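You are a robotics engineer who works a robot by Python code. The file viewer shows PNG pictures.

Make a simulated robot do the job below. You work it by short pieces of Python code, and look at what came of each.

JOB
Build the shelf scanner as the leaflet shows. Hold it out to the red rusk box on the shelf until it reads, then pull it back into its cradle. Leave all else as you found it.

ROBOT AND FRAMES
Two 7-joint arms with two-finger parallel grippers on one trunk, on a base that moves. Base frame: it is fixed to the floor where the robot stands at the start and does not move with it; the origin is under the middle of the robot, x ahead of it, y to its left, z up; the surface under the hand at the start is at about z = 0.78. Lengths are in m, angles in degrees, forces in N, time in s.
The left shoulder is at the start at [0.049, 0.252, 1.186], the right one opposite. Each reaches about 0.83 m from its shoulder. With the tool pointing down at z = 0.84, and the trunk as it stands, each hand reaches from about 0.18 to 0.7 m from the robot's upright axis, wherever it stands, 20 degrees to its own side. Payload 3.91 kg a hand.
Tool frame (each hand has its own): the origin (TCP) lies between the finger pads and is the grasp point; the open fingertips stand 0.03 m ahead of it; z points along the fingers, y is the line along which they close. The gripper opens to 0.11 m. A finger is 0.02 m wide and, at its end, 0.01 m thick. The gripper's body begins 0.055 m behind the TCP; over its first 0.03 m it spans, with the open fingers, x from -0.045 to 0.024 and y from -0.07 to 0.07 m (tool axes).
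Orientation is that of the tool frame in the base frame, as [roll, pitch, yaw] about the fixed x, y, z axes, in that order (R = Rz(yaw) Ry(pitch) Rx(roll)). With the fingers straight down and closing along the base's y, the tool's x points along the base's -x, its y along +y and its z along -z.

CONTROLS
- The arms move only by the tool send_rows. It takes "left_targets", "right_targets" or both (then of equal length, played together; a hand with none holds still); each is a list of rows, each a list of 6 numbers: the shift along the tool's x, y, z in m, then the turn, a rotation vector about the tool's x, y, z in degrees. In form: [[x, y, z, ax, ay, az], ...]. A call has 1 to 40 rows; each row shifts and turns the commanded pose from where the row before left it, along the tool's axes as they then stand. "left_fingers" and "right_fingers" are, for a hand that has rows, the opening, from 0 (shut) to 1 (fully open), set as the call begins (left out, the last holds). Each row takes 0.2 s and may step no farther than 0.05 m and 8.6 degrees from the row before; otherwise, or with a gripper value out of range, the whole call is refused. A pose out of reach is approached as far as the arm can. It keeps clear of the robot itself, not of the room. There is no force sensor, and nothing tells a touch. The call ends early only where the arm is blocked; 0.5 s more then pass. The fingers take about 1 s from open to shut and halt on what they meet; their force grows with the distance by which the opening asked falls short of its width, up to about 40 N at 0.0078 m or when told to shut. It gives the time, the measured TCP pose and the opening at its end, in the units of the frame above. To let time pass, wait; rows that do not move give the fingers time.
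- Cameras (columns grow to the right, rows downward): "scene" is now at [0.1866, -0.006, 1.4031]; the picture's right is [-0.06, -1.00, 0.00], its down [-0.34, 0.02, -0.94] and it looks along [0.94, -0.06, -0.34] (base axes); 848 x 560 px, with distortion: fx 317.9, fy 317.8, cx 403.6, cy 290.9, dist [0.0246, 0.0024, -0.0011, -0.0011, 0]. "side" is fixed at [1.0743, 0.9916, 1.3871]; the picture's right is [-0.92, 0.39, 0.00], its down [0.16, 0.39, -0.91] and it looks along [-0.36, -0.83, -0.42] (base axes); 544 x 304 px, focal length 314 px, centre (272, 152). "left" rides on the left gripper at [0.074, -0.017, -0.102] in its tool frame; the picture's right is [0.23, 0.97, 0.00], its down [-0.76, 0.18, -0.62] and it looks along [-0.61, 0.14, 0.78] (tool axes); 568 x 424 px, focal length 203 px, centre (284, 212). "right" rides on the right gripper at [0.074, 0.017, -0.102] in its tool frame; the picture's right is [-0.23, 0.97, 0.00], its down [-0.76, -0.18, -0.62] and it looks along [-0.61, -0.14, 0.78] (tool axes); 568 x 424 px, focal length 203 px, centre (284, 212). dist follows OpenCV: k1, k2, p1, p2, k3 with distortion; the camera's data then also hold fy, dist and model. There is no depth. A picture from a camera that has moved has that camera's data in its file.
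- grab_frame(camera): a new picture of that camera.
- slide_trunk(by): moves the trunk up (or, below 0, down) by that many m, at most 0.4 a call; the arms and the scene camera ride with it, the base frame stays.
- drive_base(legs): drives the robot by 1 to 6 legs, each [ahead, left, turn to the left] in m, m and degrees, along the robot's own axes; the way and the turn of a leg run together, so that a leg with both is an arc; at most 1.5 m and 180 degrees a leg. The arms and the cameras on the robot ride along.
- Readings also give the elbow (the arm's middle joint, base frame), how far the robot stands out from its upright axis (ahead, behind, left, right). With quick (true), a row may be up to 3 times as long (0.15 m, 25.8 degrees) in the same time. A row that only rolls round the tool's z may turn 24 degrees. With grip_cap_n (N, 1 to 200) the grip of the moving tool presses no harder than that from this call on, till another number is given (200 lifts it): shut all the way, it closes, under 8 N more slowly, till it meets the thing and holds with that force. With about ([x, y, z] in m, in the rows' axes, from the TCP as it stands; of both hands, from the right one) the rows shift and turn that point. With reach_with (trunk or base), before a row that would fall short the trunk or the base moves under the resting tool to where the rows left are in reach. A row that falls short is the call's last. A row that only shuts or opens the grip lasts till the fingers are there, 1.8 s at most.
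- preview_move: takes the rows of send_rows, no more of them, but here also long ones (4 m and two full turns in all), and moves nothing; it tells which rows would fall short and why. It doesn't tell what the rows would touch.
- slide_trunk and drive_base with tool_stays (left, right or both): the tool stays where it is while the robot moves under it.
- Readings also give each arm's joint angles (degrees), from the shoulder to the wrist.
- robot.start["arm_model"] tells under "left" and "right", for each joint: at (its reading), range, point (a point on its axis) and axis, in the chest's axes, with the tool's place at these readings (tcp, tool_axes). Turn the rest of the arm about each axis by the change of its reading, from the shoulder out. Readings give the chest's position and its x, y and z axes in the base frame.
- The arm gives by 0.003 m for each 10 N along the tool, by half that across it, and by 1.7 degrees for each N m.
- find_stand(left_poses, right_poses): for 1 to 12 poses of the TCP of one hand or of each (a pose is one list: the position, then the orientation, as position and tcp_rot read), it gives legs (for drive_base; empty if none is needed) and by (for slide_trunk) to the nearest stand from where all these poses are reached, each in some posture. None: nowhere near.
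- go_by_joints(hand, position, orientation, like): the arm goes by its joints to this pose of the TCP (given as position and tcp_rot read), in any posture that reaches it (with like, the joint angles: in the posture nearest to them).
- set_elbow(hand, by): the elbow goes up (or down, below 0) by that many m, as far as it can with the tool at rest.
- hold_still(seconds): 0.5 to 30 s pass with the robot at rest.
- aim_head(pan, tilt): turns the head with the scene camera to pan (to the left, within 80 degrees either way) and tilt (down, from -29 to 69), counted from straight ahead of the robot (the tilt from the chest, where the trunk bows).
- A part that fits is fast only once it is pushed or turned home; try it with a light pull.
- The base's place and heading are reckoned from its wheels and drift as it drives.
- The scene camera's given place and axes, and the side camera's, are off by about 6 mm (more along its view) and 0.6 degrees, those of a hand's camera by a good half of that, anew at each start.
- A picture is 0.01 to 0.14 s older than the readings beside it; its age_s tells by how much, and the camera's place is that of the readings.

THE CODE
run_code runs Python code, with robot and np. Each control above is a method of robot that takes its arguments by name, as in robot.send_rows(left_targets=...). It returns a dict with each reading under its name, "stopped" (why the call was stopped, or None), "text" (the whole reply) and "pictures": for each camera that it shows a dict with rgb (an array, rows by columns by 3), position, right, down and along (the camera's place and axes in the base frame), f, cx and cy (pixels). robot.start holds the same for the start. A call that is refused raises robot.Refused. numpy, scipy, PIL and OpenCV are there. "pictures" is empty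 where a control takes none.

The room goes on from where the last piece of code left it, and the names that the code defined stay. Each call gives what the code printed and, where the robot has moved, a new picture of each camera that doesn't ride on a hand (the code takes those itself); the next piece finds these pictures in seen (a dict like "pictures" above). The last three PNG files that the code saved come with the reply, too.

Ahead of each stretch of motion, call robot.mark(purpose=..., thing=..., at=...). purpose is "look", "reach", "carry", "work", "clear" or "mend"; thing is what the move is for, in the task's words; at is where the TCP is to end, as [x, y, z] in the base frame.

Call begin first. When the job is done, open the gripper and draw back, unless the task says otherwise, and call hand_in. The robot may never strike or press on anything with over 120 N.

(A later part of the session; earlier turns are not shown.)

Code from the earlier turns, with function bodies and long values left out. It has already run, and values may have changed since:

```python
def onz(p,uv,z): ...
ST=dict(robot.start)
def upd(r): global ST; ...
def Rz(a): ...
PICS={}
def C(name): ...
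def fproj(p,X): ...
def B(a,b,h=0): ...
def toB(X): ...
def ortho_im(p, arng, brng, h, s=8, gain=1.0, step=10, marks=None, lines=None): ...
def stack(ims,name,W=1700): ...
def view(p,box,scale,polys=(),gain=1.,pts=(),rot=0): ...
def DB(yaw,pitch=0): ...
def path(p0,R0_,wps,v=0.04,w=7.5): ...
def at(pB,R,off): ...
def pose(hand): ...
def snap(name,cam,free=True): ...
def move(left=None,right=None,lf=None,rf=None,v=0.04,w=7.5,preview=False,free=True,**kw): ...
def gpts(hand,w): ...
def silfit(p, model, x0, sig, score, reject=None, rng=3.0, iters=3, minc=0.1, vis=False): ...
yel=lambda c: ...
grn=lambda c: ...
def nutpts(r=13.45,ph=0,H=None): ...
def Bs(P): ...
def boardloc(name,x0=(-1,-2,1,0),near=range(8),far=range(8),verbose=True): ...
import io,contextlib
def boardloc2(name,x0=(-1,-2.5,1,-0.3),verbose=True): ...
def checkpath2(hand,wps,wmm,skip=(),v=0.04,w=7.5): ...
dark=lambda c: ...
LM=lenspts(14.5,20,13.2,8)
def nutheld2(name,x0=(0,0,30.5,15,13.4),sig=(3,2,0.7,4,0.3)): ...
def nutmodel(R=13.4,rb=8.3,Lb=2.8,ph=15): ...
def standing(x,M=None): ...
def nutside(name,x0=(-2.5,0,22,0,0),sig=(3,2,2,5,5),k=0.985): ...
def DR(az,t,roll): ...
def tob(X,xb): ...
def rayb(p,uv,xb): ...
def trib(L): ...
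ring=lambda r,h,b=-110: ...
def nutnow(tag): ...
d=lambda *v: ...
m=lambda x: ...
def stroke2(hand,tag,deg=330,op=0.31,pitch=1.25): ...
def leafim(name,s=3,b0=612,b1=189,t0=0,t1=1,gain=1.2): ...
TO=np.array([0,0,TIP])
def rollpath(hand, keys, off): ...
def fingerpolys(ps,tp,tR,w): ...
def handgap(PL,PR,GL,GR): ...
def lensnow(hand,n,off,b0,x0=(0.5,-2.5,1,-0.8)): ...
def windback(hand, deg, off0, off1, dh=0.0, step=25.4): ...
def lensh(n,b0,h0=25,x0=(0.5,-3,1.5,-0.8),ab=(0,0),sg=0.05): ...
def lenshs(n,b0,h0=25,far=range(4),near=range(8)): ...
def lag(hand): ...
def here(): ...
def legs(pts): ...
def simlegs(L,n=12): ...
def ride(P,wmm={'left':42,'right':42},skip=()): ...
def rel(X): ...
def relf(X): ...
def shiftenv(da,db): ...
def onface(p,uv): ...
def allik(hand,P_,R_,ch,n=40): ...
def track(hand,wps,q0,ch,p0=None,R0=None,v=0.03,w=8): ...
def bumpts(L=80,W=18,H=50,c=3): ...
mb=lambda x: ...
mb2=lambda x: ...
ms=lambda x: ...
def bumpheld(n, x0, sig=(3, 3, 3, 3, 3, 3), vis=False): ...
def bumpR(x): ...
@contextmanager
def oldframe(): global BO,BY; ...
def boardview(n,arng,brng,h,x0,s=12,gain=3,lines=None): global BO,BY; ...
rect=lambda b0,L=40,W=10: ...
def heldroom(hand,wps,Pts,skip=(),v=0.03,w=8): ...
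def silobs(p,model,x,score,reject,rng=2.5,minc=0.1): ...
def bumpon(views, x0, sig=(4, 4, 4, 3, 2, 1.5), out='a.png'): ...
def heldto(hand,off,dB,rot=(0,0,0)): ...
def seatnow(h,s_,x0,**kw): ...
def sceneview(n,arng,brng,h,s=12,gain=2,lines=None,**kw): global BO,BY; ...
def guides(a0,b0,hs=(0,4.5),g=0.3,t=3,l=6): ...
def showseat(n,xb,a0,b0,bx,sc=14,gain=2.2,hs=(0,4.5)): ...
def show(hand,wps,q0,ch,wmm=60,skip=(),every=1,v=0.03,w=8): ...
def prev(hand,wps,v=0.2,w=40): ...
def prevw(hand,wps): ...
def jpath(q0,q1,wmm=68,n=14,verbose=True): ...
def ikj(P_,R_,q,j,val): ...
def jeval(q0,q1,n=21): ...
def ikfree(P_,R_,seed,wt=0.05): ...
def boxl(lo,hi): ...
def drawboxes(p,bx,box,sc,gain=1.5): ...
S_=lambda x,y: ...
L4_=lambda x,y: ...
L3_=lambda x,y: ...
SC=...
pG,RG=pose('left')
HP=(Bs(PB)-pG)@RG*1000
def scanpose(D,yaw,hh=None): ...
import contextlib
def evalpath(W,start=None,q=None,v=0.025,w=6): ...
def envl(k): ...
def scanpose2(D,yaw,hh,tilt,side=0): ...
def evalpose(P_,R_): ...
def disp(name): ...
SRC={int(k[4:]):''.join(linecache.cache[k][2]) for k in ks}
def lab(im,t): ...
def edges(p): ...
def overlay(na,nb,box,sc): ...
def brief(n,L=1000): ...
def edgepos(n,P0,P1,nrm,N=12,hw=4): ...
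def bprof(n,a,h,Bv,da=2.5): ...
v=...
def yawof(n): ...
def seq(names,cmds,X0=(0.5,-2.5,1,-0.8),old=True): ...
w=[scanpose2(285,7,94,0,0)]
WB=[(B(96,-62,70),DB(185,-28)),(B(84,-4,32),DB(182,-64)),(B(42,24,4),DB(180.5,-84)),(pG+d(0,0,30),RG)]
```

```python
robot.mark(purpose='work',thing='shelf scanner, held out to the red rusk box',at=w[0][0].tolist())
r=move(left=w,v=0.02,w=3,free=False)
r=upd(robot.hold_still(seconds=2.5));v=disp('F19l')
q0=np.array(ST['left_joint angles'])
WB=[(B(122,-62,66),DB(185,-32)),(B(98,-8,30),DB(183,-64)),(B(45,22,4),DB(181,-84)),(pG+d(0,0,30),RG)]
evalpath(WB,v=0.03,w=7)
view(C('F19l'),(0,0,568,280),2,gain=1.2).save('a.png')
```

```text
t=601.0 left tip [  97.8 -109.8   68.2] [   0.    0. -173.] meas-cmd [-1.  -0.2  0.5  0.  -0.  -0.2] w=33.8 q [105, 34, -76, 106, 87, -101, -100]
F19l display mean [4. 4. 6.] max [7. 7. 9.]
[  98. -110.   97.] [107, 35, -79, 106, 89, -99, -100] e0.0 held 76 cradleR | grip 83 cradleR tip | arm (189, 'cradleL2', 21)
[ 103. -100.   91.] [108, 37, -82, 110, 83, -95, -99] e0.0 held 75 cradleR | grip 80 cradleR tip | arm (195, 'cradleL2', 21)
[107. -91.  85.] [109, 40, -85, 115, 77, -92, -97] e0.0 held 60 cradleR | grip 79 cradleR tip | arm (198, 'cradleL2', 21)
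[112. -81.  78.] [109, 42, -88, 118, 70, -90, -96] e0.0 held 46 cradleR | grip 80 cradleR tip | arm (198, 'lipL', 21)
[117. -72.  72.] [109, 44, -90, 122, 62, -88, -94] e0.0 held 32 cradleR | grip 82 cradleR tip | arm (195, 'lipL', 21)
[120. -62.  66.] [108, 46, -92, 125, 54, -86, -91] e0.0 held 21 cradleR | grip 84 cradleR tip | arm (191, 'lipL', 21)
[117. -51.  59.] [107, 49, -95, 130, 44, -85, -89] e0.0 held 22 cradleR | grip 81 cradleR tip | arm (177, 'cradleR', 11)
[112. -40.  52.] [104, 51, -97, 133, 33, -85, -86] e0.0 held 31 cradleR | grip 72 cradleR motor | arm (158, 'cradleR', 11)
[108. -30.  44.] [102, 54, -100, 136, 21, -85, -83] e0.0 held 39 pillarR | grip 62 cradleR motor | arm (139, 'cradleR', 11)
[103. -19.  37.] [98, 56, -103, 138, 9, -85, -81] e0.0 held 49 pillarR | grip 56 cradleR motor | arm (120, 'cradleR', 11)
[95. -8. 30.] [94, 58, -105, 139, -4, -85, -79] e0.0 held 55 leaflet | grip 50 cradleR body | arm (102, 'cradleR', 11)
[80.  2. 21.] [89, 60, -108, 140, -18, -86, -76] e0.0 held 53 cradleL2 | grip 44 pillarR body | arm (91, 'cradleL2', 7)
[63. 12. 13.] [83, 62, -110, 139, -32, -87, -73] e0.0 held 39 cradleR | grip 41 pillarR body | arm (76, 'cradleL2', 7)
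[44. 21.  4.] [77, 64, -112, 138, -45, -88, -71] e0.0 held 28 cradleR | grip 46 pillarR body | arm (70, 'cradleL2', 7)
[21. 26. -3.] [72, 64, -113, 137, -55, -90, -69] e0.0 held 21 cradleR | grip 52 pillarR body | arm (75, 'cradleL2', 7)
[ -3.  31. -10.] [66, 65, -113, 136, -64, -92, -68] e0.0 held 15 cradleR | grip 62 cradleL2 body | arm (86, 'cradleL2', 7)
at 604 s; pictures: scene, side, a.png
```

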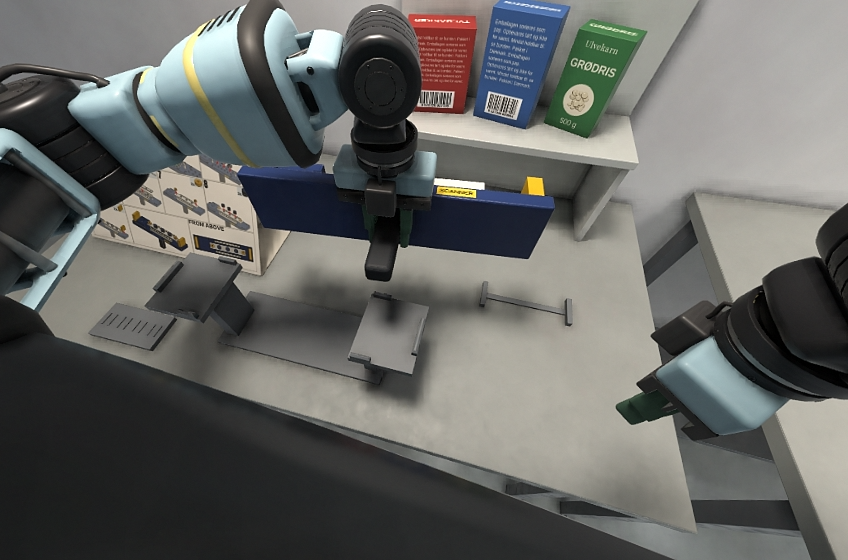

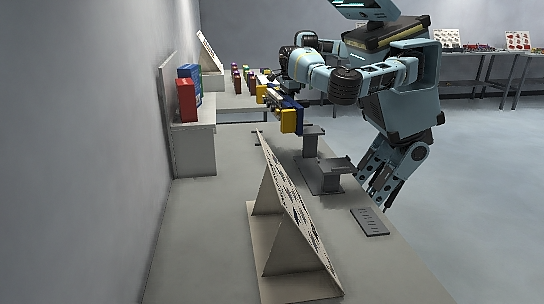

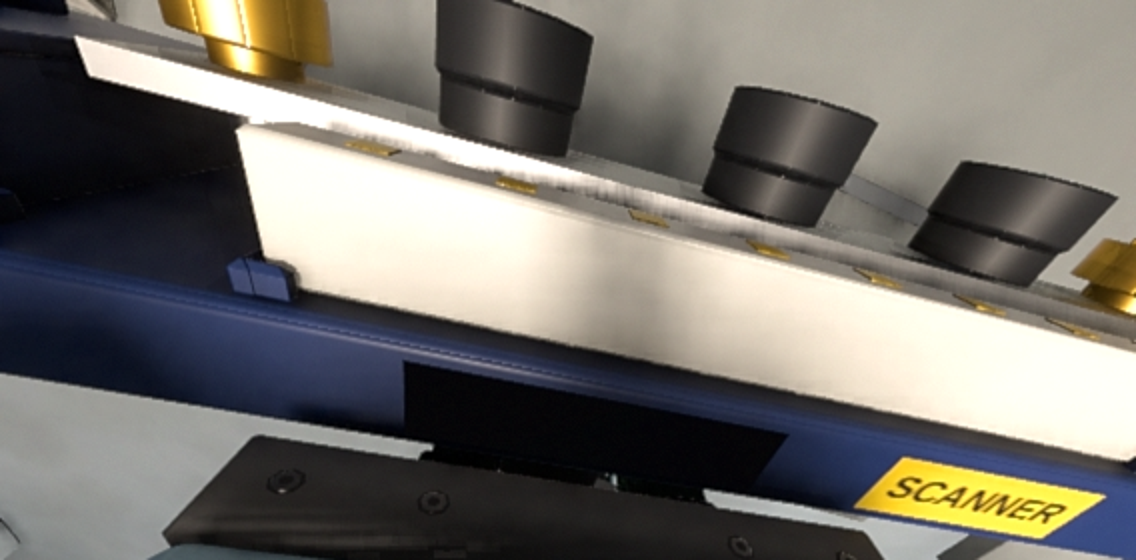

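```python
snap('F19','scene')
print(boardloc('F4',(1,2,-1,0)));print(boardloc('F6',(1,2,-1,0)));print(boardloc('F7',(1,2,29,0)))
rb=[[(-48,-176),(48,-176),(48,237),(-48,237),(-48,-176)]]
ims=[]
for n,h in(('F19',-26),('F19',-15)):
    ims+=[ortho_im(C(n),(-70,70),(140,262),h,s=6,gain=1.6,step=10,lines=rb),ortho_im(C(n),(-70,70),(-200,-80),h,s=6,gain=1.6,step=10,lines=rb)]
stack(ims,'a.png')
```

```text
F4 board [ 0.68  1.17 -0.87  0.13] 8 8 med 0.06
[ 0.6836  1.1714 -0.8733  0.1251]
F6 board [ 0.95  0.1  -0.89  0.07] 8 8 med 0.05
[ 0.9467  0.1019 -0.8917  0.0665]
F7 board [ 1.27  0.49 28.46  0.13] 8 8 med 0.04
[ 1.2682  0.4868 28.4648  0.1334]
at 604 s; pictures: a.png
```

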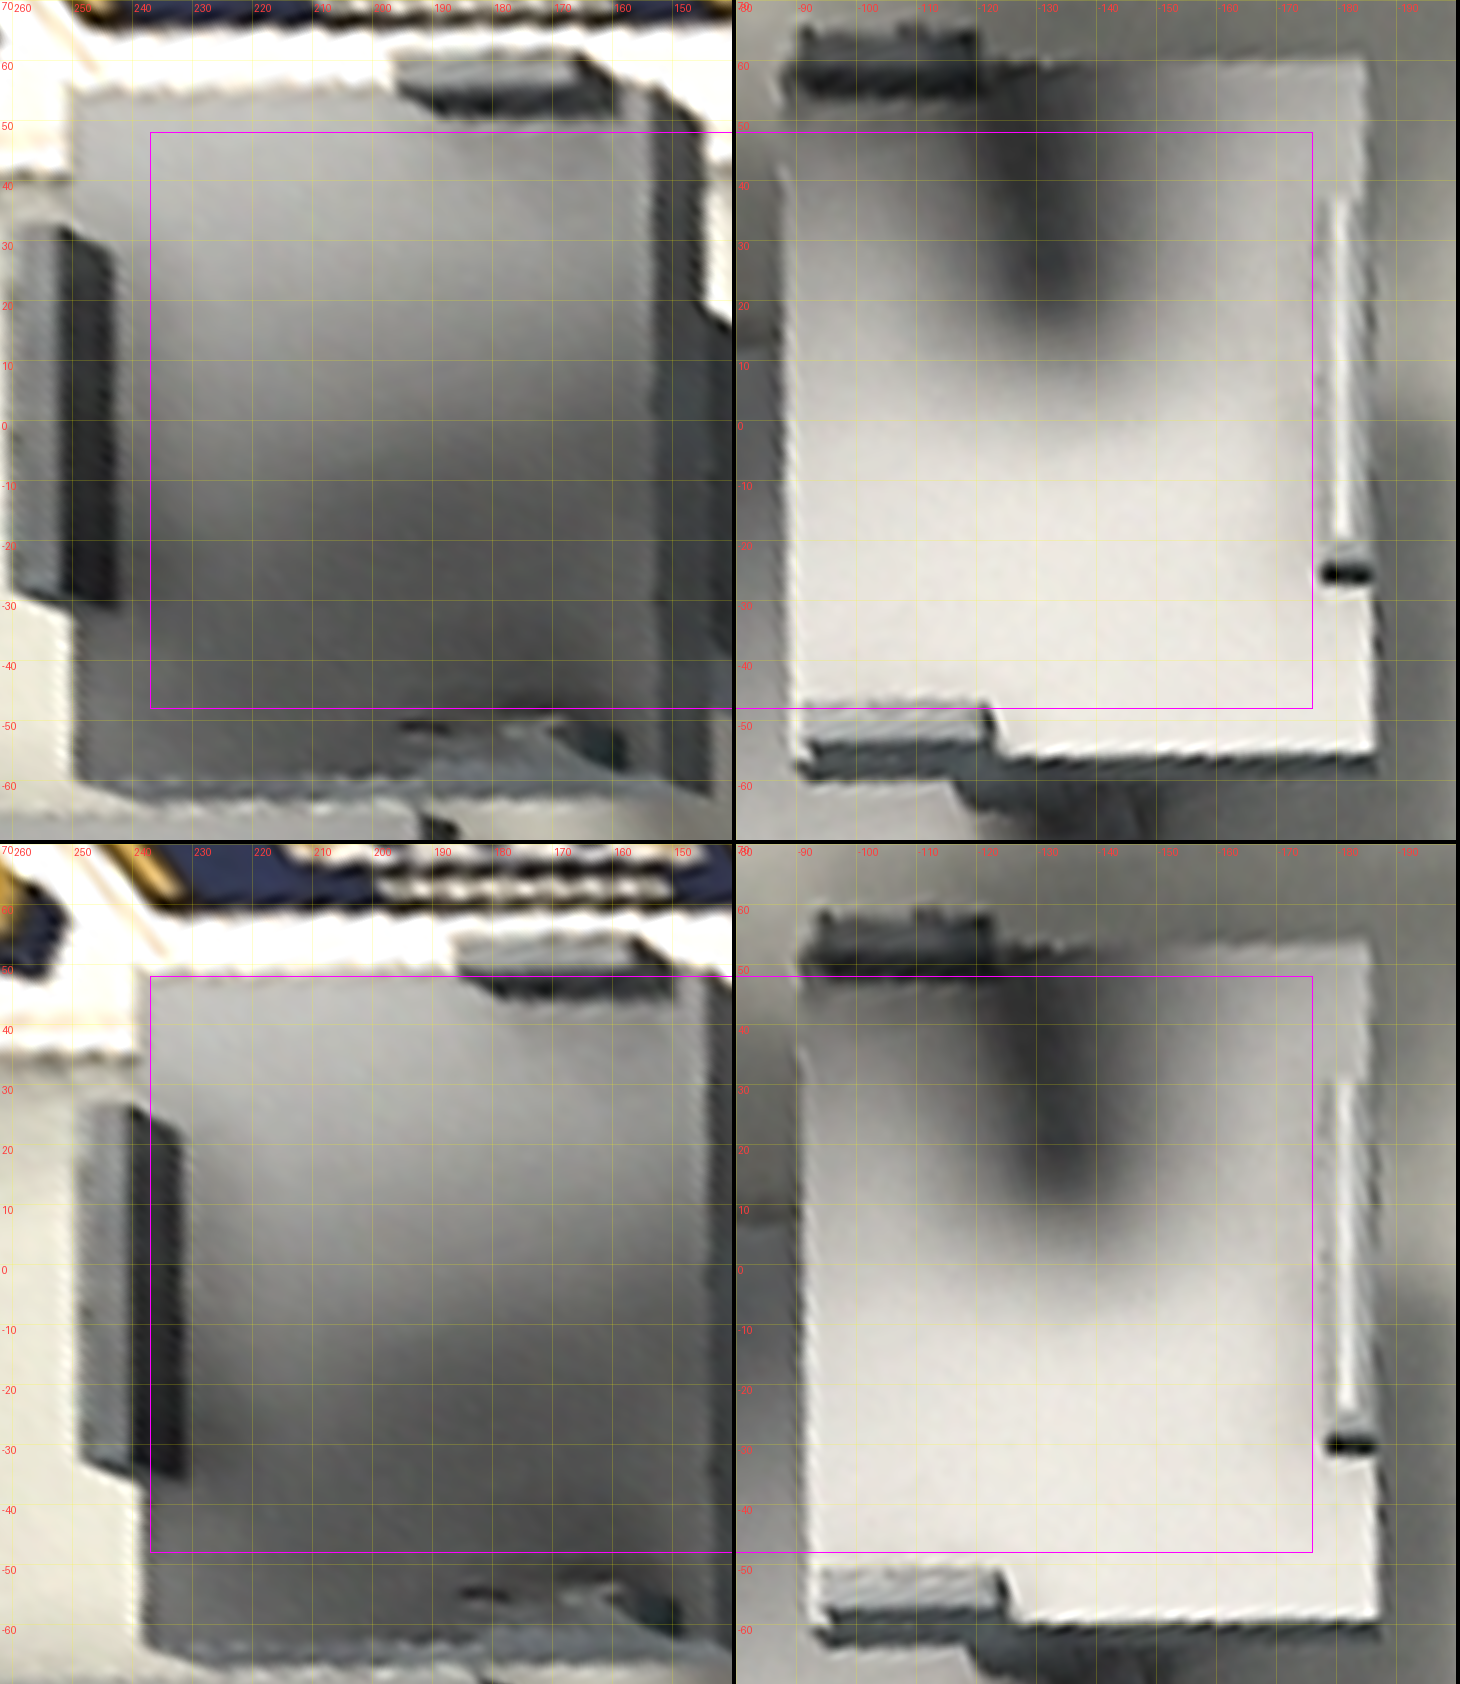

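```python
RG2=Rz(0.6)@RG;pG2=pG+d(-1.6,1.6,0)
WB=[(B(124,-62,68),DB(185,-33)),(B(98,-8,31),DB(183,-64)),(B(45,23,4),DB(181,-84)),(pG2+d(0,0,28),RG2),(pG2+d(0,0,19),RG2,0.008)]
print(heldroom('left',WB,HP,SC,v=0.028,w=6.5))
robot.mark(purpose='mend',thing='shelf scanner (back in its cradle, as it does not read)',at=pG2.tolist())
r=move(left=WB,v=0.028,w=6.5,free=False)
print(r['text'][:500] if 'out of reach' in r['text'] else '')
snap('G0','scene');snap('G0l','left',False);print(boardloc('G0',(0,2,18,0.6)))
stack([view(C('G0l'),(0,0,568,300),3,gain=1.5),view(C('G0'),(100,200,460,400),4.5)],'a.png')
```

```text
[(78, 'cradleR'), (66, 'cradleR'), (54, 'cradleR'), (42, 'cradleR'), (31, 'cradleR'), (23, 'cradleR'), (24, 'cradleR'), (32, 'cradleR'), (41, 'pillarR'), (50, 'pillarR'), (55, 'leaflet'), (57, 'cradleL2'), (47, 'cradleR'), (37, 'cradleR'), (28, 'cradleR'), (20, 'cradleR'), (14, 'cradleR'), (10, 'cradleR'), (5, 'cradleR')]
t=607.7 left tip [ 24.   32.5 -21.2] [  23.9   89.9 -155.5] meas-cmd [-1.1 -1.3  0.7  0.2  0.   0.1] w=33.8 q [67, 63, -115, 135, -64, -94, -67]

G0 board [-0.23  0.54 18.07  0.56] 8 8 med 0.05
[-0.2292  0.5433 18.0655  0.5572]
at 608 s; pictures: scene, side, a.png
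```

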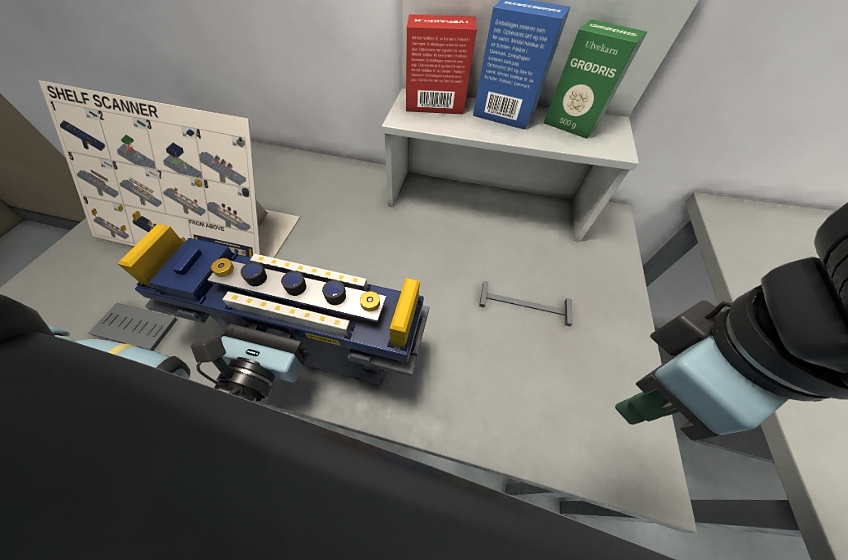

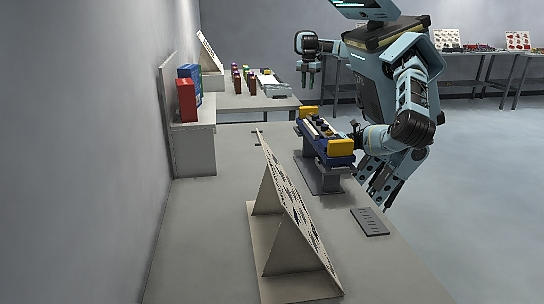

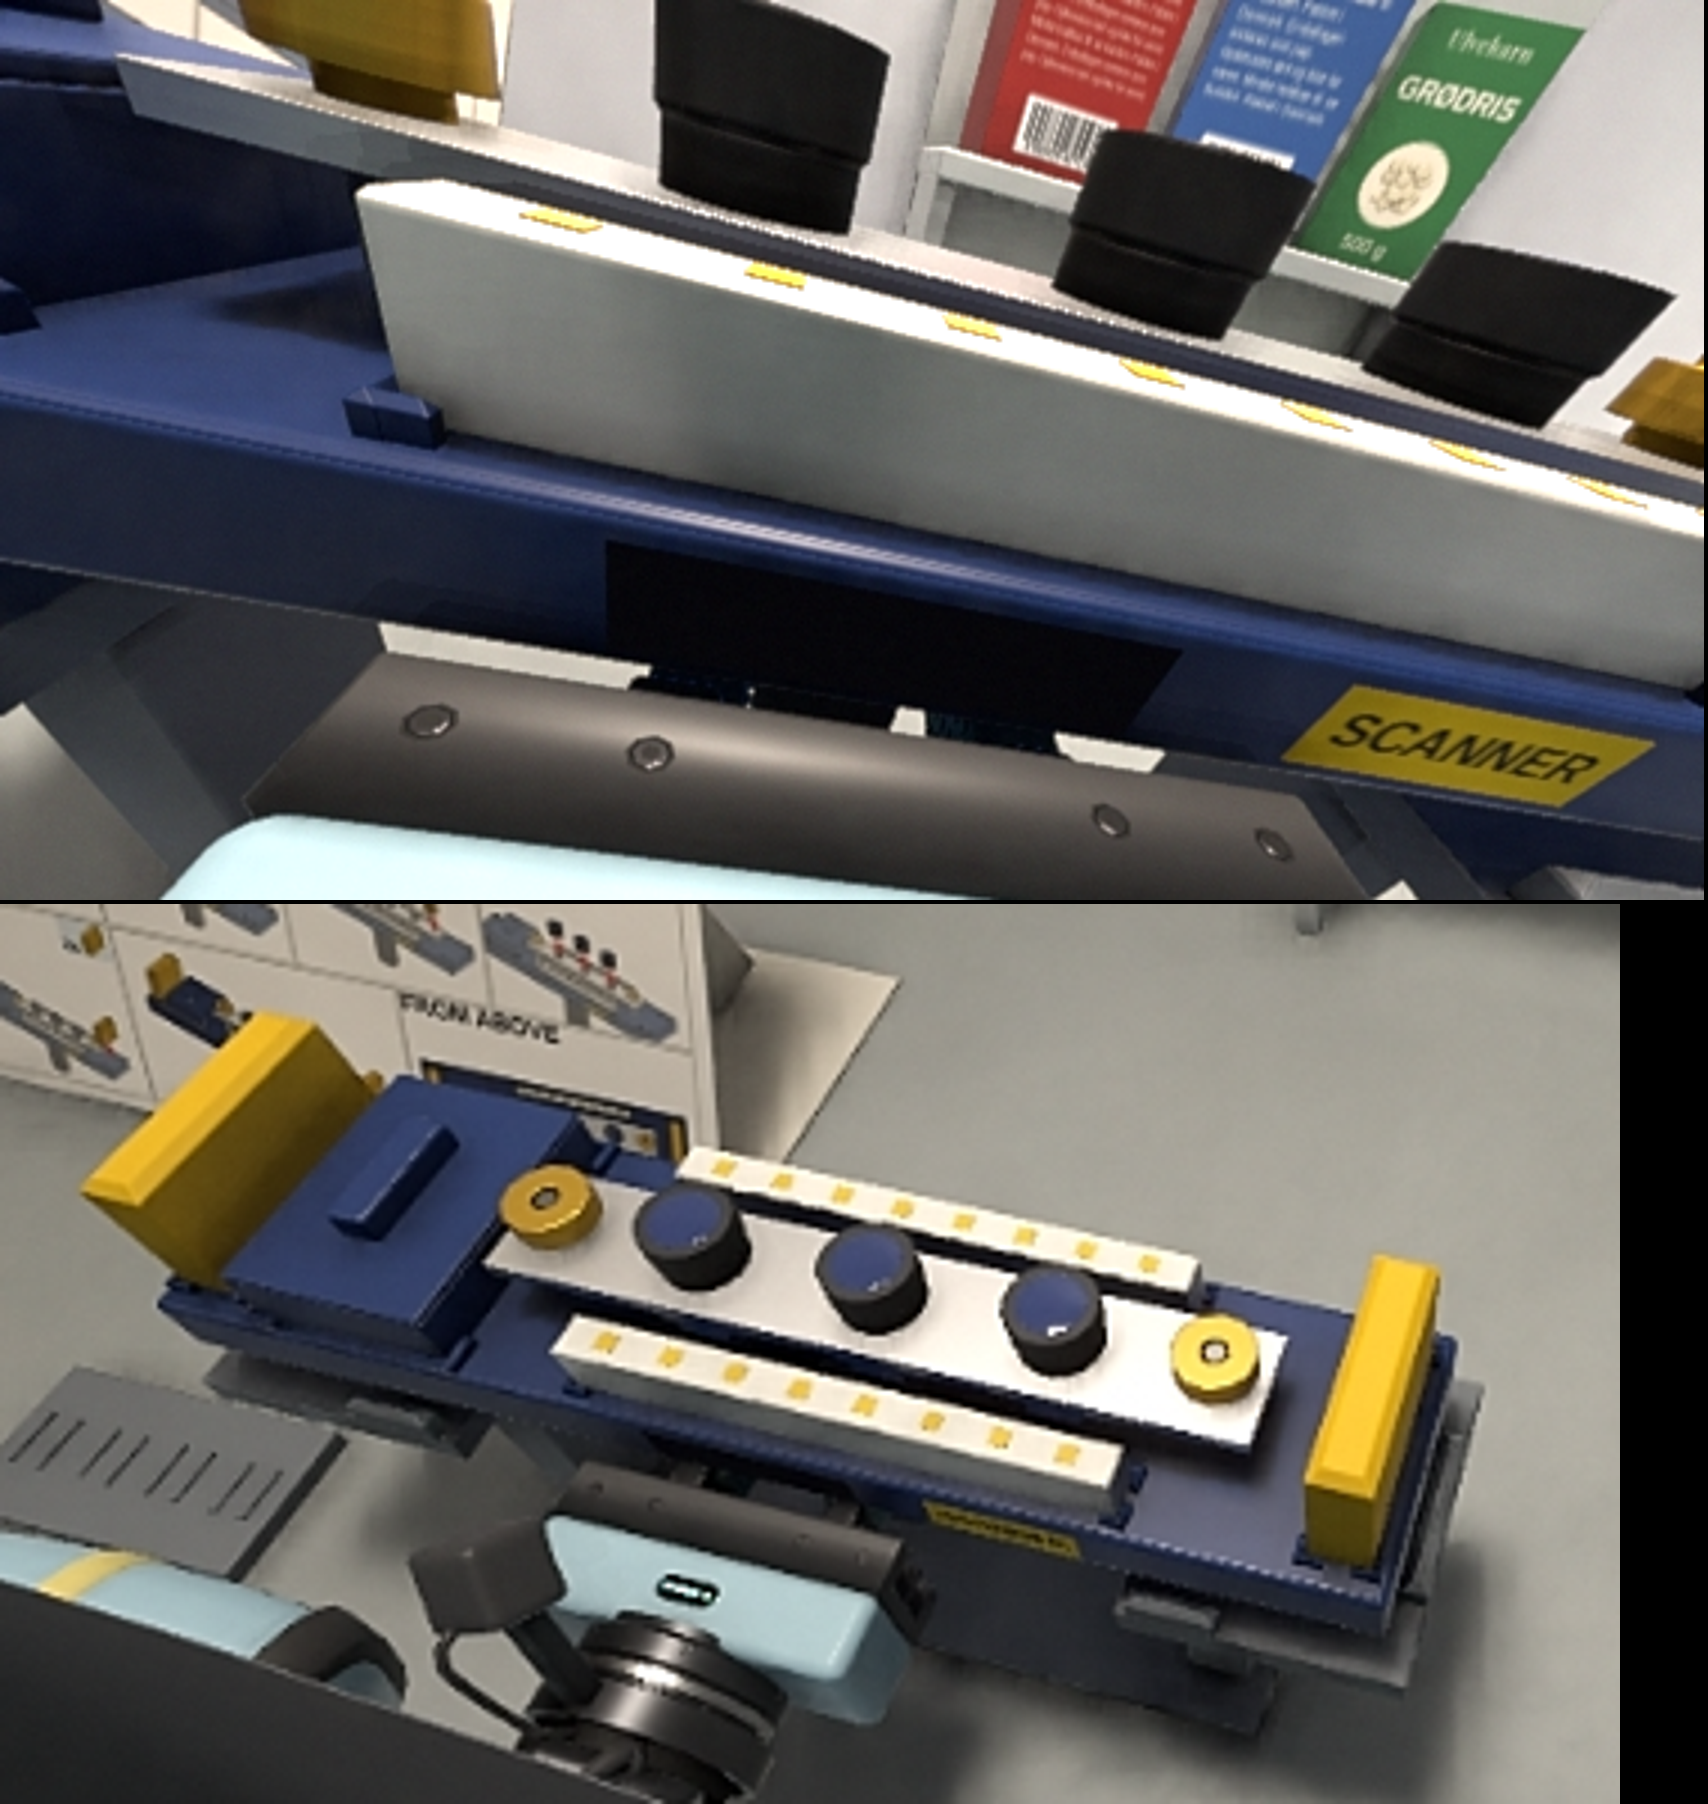

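```python
r=move(left=[(pG2+d(0,0.8,6),RG2,0.007),(pG2+d(0,0.8,-0.5),RG2,0.0035)],free=False)
snap('G1','scene');snap('G1l','left',False);XB=boardloc('G1',(0,2,-1,0.6));disp('G1m')
view(C('G1'),(100,200,460,400),4.5).save('a.png')
print(SRC[234]);print(here())
```

```text
t=609.6 left tip [ 24.   33.3 -40.7] [  23.9   89.9 -155.5] meas-cmd [ 0.1  0.1  0.6 -0.1 -0.1  0. ] w=33.8 q [65, 62, -115, 131, -65, -94, -64]
G1 board [ 0.    2.86 -1.04  0.43] 8 8 med 0.04
G1m display mean [4. 3. 6.] max [6. 6. 8.]
[-375.6816 -231.8935   -2.4776]
at 610 s; pictures: scene, side, a.png
```

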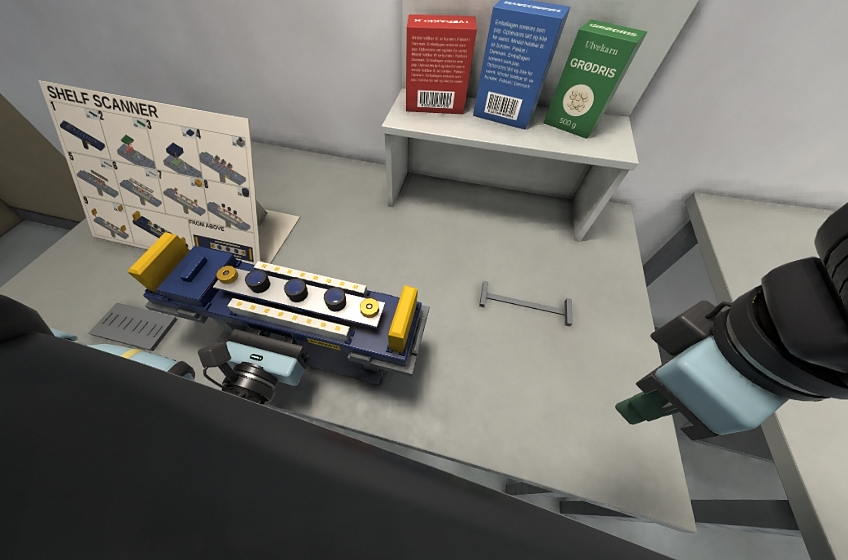

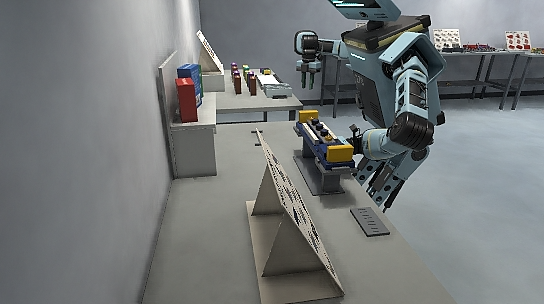

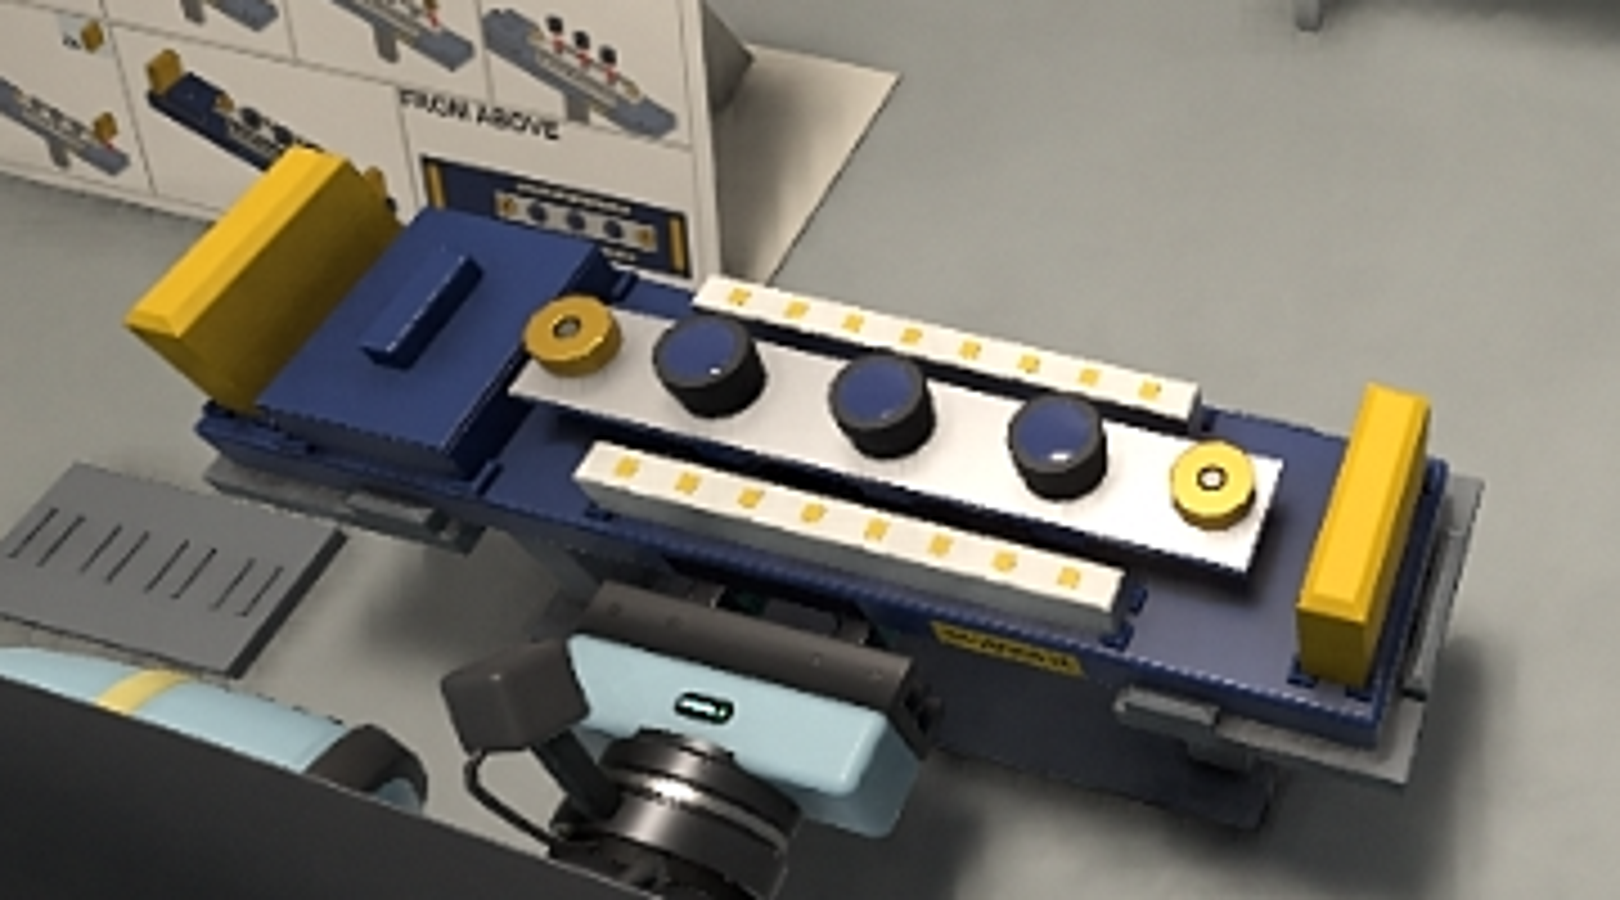

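```python
print(np.unique(np.round(np.c_[np.hypot(LM[:,0],LM[:,1]),LM[:,2]],1),axis=0))
def avgpic(names):
    return dict(rgb=np.mean([PICS[n]['rgb'].astype(float) for n in names],0))
a1=avgpic(['G1l','G1m']);a2=PICS['F8l'];a3=PICS['F12l']
stack([view(a,bx_,s,gain=g) for a,g in((a1,1.7),(a2,1.3),(a3,1.6)) for bx_,s in(((85,10,175,60),6),((205,45,295,95),6),((340,80,430,130),6))]+[view(a,bx_,6,gain=g) for a,g in((a1,1.7),(a2,1.3),(a3,1.6)) for bx_ in((445,110,568,170),)],'a.png')
```

```text
[[13.2  0. ]
 [14.5  8. ]
 [14.5 20. ]]
at 610 s; pictures: a.png
```

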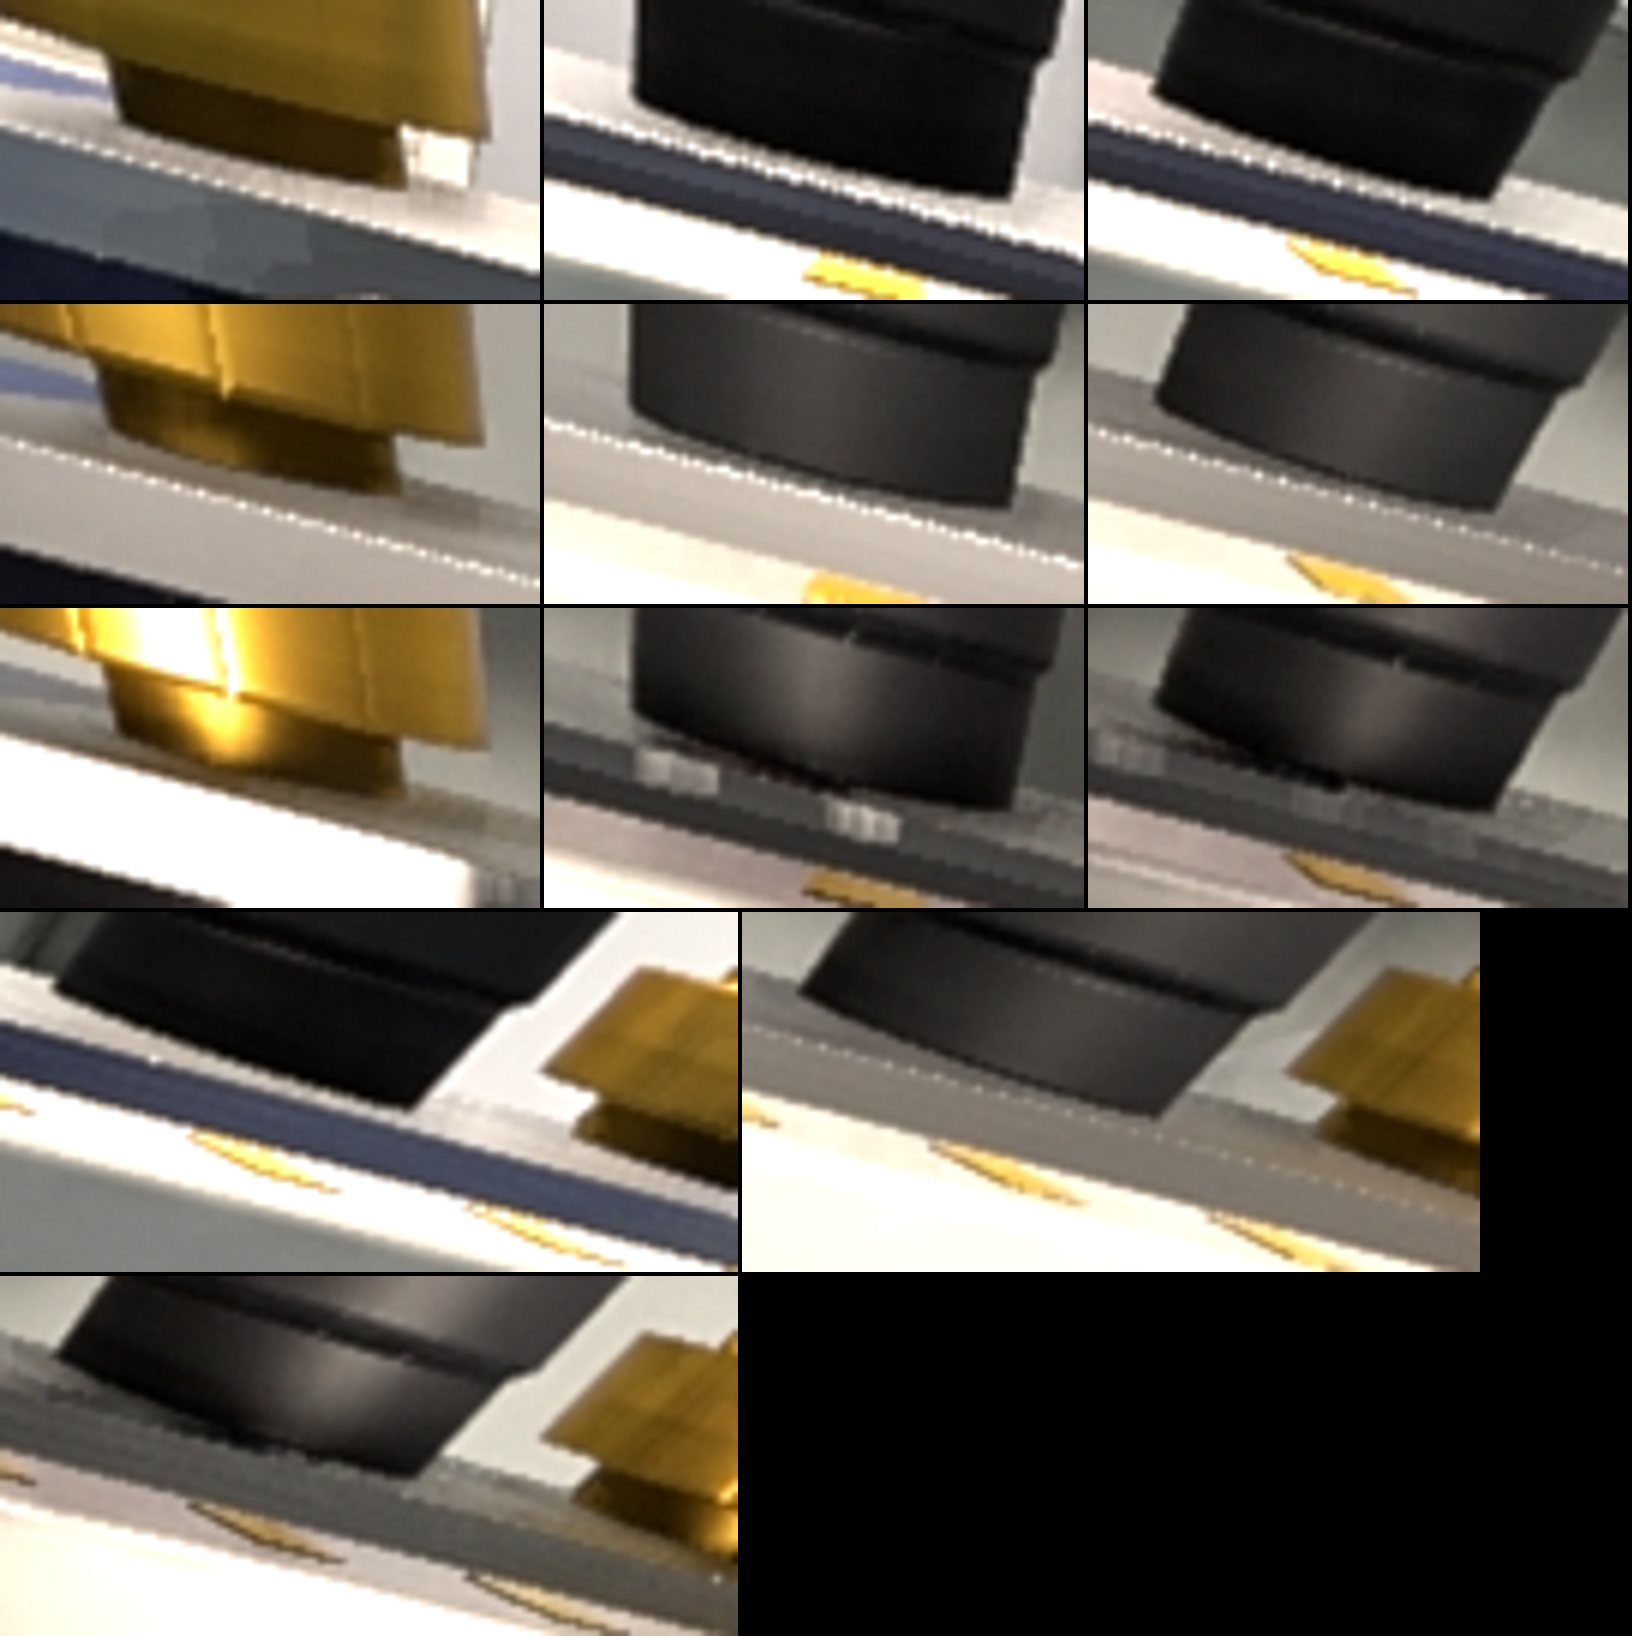

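```python
ch=(np.array(ST['chest position']),np.array(ST['chest axes']).T)
qr=np.array(ST['right_joint angles']);print(np.round(qr))
def trk(keys,hand='right',q=None,c=None):
    w=rollpath(hand,keys,TO);q=np.array(ST[hand+'_joint angles']) if q is None else q;p=pose(hand)
    for wp in w:
        o=track(hand,[p,wp],q,c or ch);q=o[-1][0];p=wp;print(np.round(toB(wp[0]+wp[1]@TO)),np.round(q).astype(int).tolist(),'e%.1f'%max(x[1] for x in o))
trk([(-60,-420,85,45),(0,-108,75,90),(0,-108,27,90),(0,-108,27,20),(0,-58,31,20),(0,-58,31,-50),(0,2,31,-50),(0,2,31,-120),(0,62,31,-120),(0,62,60,-120),(0,112,27,-120)])
print(SRC[202]); print(SRC[210])
```

```text
[ 111.   49.  -80.  138.  -82.   97. -138.]
[   0. -108.   75.] [112, -9, -85, 90, -90, 95, -172] e14.7
[   0. -108.   27.] [113, -9, -93, 90, -90, 87, -172] e14.7
[   0. -108.   27.] [116, -9, -96, 87, -86, 84, -106] e14.1
[ -0. -58.  31.] [115, -18, -95, 76, -85, 85, -109] e0.0
[ -0. -58.  31.] [115, -18, -95, 76, -85, 85, -39] e0.0
[-0.  2. 31.] [110, -23, -90, 69, -92, 87, -40] e28.7
[-0.  2. 31.] [110, -23, -90, 69, -92, 87, 30] e28.7
[-0. 62. 31.] [110, -23, -90, 70, -92, 82, 31] e79.2
[-0. 62. 60.] [115, -23, -90, 70, -87, 82, 30] e79.3
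[ -0. 112.  27.] [109, -23, -90, 71, -94, 78, 31] e121.5
HELD=np.array([0,0,0.026])
shiftheld('right',(0.85,0.0,-14),8,v=0.007)
snap('Rn15','right');print(holecentre('Rn15',(288,188)))
robot.mark(purpose='work',thing='nut',at=pose('right')[0].tolist())
grip('right',0.0)
snap('Rn16','right',False)
nudge('right',(0,0,-3.0),0.003,free=False)
turn('right',-330,-1.25*330/360,step=25.4,quick=True);snap('Rn17','right',False)
stack([view(C(n),(245,145,325,225),7,gain=1.6) for n in('Rn15','Rn16','Rn17')],'a.png')

turn('right',-20,0);snap('Rk5f','right',False)
stack([view(C(n),(250,150,326,222),10,gain=1.6) for n in('Rk5e','Rk5f')],'a.png')

at 610 s; pictures: none, as the robot has not moved
```

```python
NR=np.array([0.0,-107.8])
wr=rollpath('right',[(-60,-420,85,45),(-25,-230,88,50),(*NR,72,55),(*NR,52,55)],TO)
checkpath2('right',wr,38,v=0.04)
trk([(-60,-420,85,45),(-25,-230,88,50),(*NR,72,55),(*NR,27,55)])
PR=path(*pose('right'),wr,0.04,7.5);print(handgap([pose('left')],PR,gpts('left',34)[0],gpts('right',38)[0]))
robot.mark(purpose='mend',thing='nut (try whether it is tight)',at=at((*NR,27),DB(55),TO).tolist())
r=move(right=wr,rf=0.34,v=0.04)
snap('G2r','right');snap('G2l','left',False);snap('G2','scene')
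xb=boardloc2('G2r',(-0.7,2,1,0.35));print(xb);print(boardloc('G2',(0,2.8,-1,0.4)))
stack([view(C('G2r'),(150,60,420,260),5,gain=1.5)],'a.png')
```

```text
least room 12.2 lensR tip row 9 of 10 [99, 99, 99, 80, 50, 33, 28, 24, 21, 12]
[ -25. -230.   88.] [121, 12, -91, 113, -80, 88, -132] e0.0
[  -0. -108.   72.] [121, -9, -94, 87, -80, 85, -142] e0.0
[  -0. -108.   27.] [117, -9, -97, 87, -84, 82, -142] e0.0
[345, 309, 274, 240, 208, 180, 155, 132, 113, 98]
t=612.4 right tip [   0.  -108.    52.2] [ 0.  0. 55.] meas-cmd [ 0.1 -1.2  1.2 -0.1  0.2 -0. ] w=37.8 q [110, -9, -87, 87, -91, 93, -142]
G2r board [-0.51  2.    1.93  0.29] [0, 1, 2, 3, 4, 5] [0, 1, 2] med 0.05
[-0.5093  1.9959  1.9305  0.2909]
G2 board [ 0.3   3.1  -1.16  0.45] 8 6 med 0.06
[ 0.3023  3.1042 -1.1605  0.4455]
at 612 s; pictures: scene, side, a.png
```

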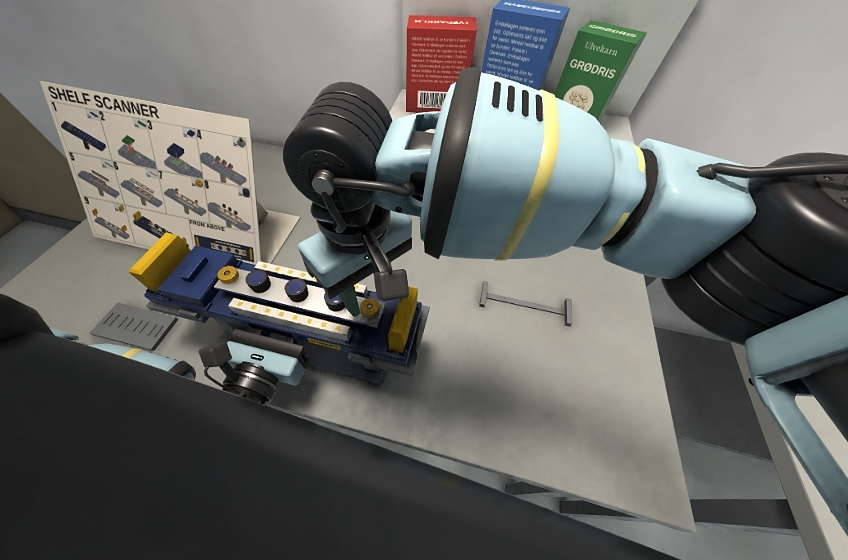

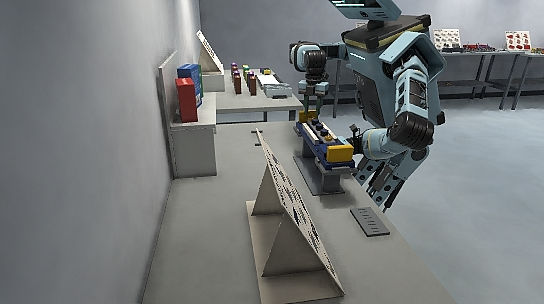

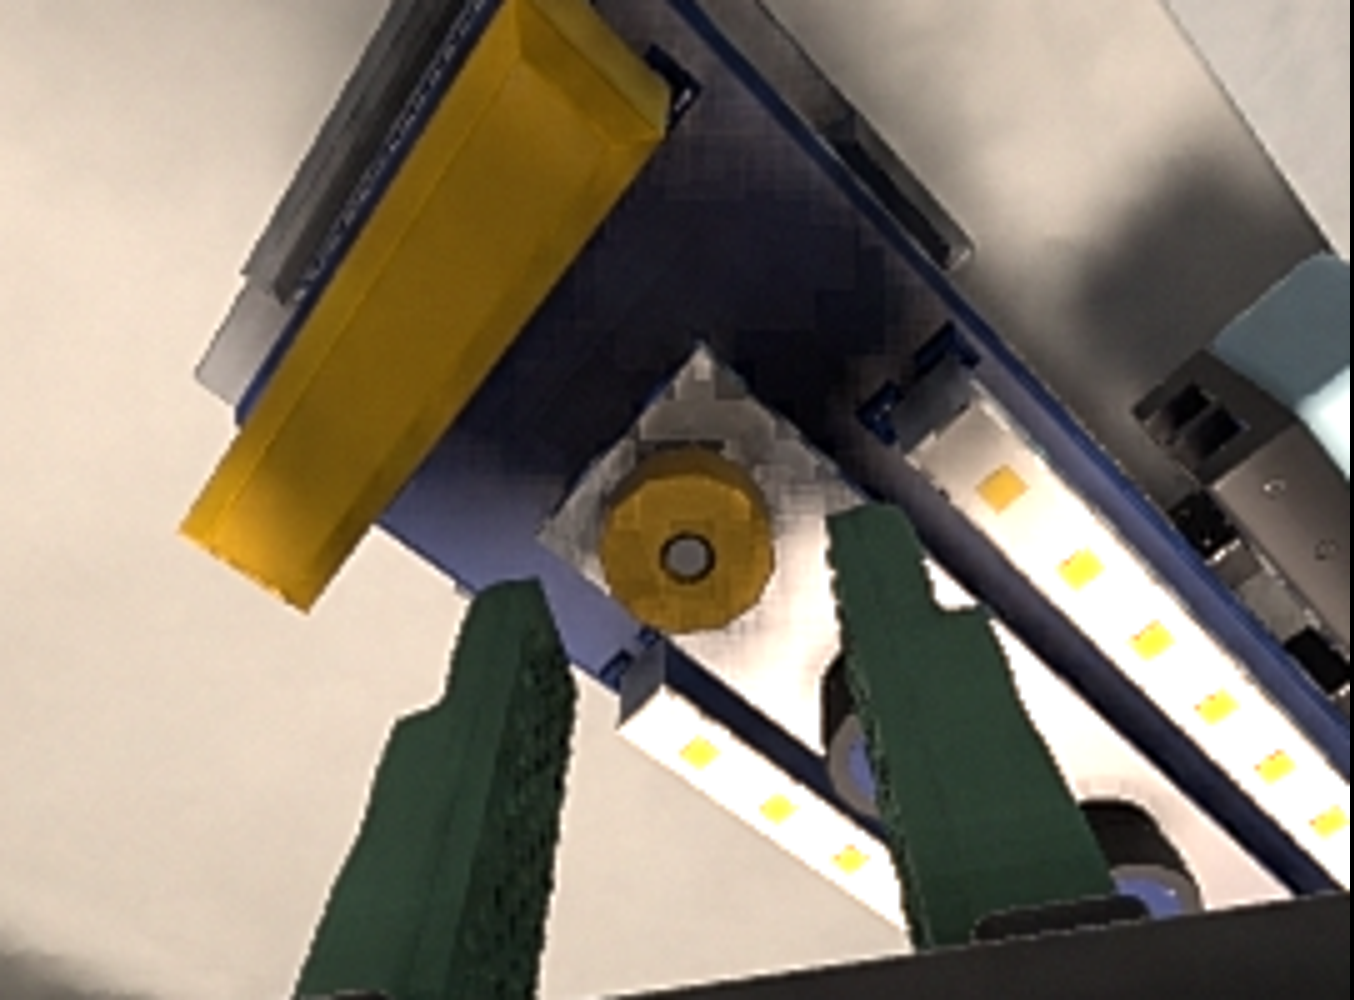

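```python
def nutfit(n,x0=(0,-108,31.5,0)):
    p=C(n);best=[]
    for ph in(0,10,20):
        m=lambda x:Bs(nutpts(13.45,x[3],10)*[1,1,-1]+x[:3])
        with contextlib.redirect_stdout(io.StringIO()) as f: x,O=silfit(p,m,(*x0[:3],ph),(3,3,0.5,15),yel,grn,vis=True)
        best.append(x);print(np.round(x,2),f.getvalue().strip()[-60:])
    uv=fproj(p,m(x));u,v=uv.mean(0).astype(int)
    view(p,(u-30,v-30,u+30,v+30),14,polys=[uv[[*range(12),0]],uv[[*range(12,24),12]]],gain=1.5,pts=O).save('a.png');return x
x=nutfit('G2r',(0,-108,32,0))
print(np.round(toB(onz(C('G2r'),(150+687/5,60+556/5),B(0,0,38)[2])),1))
```

```text
[   1.96 -107.38   34.03    2.23] sil [   1.96 -107.38   34.03    2.23] 54 rms 0.36
[   1.92 -107.43   34.09    9.29] sil [   1.92 -107.43   34.09    9.29] 54 rms 0.36
[   2.02 -107.42   33.99   19.15] sil [   2.02 -107.42   33.99   19.15] 54 rms 0.4
[   0.  -109.2   38. ]
at 612 s; pictures: a.png
```

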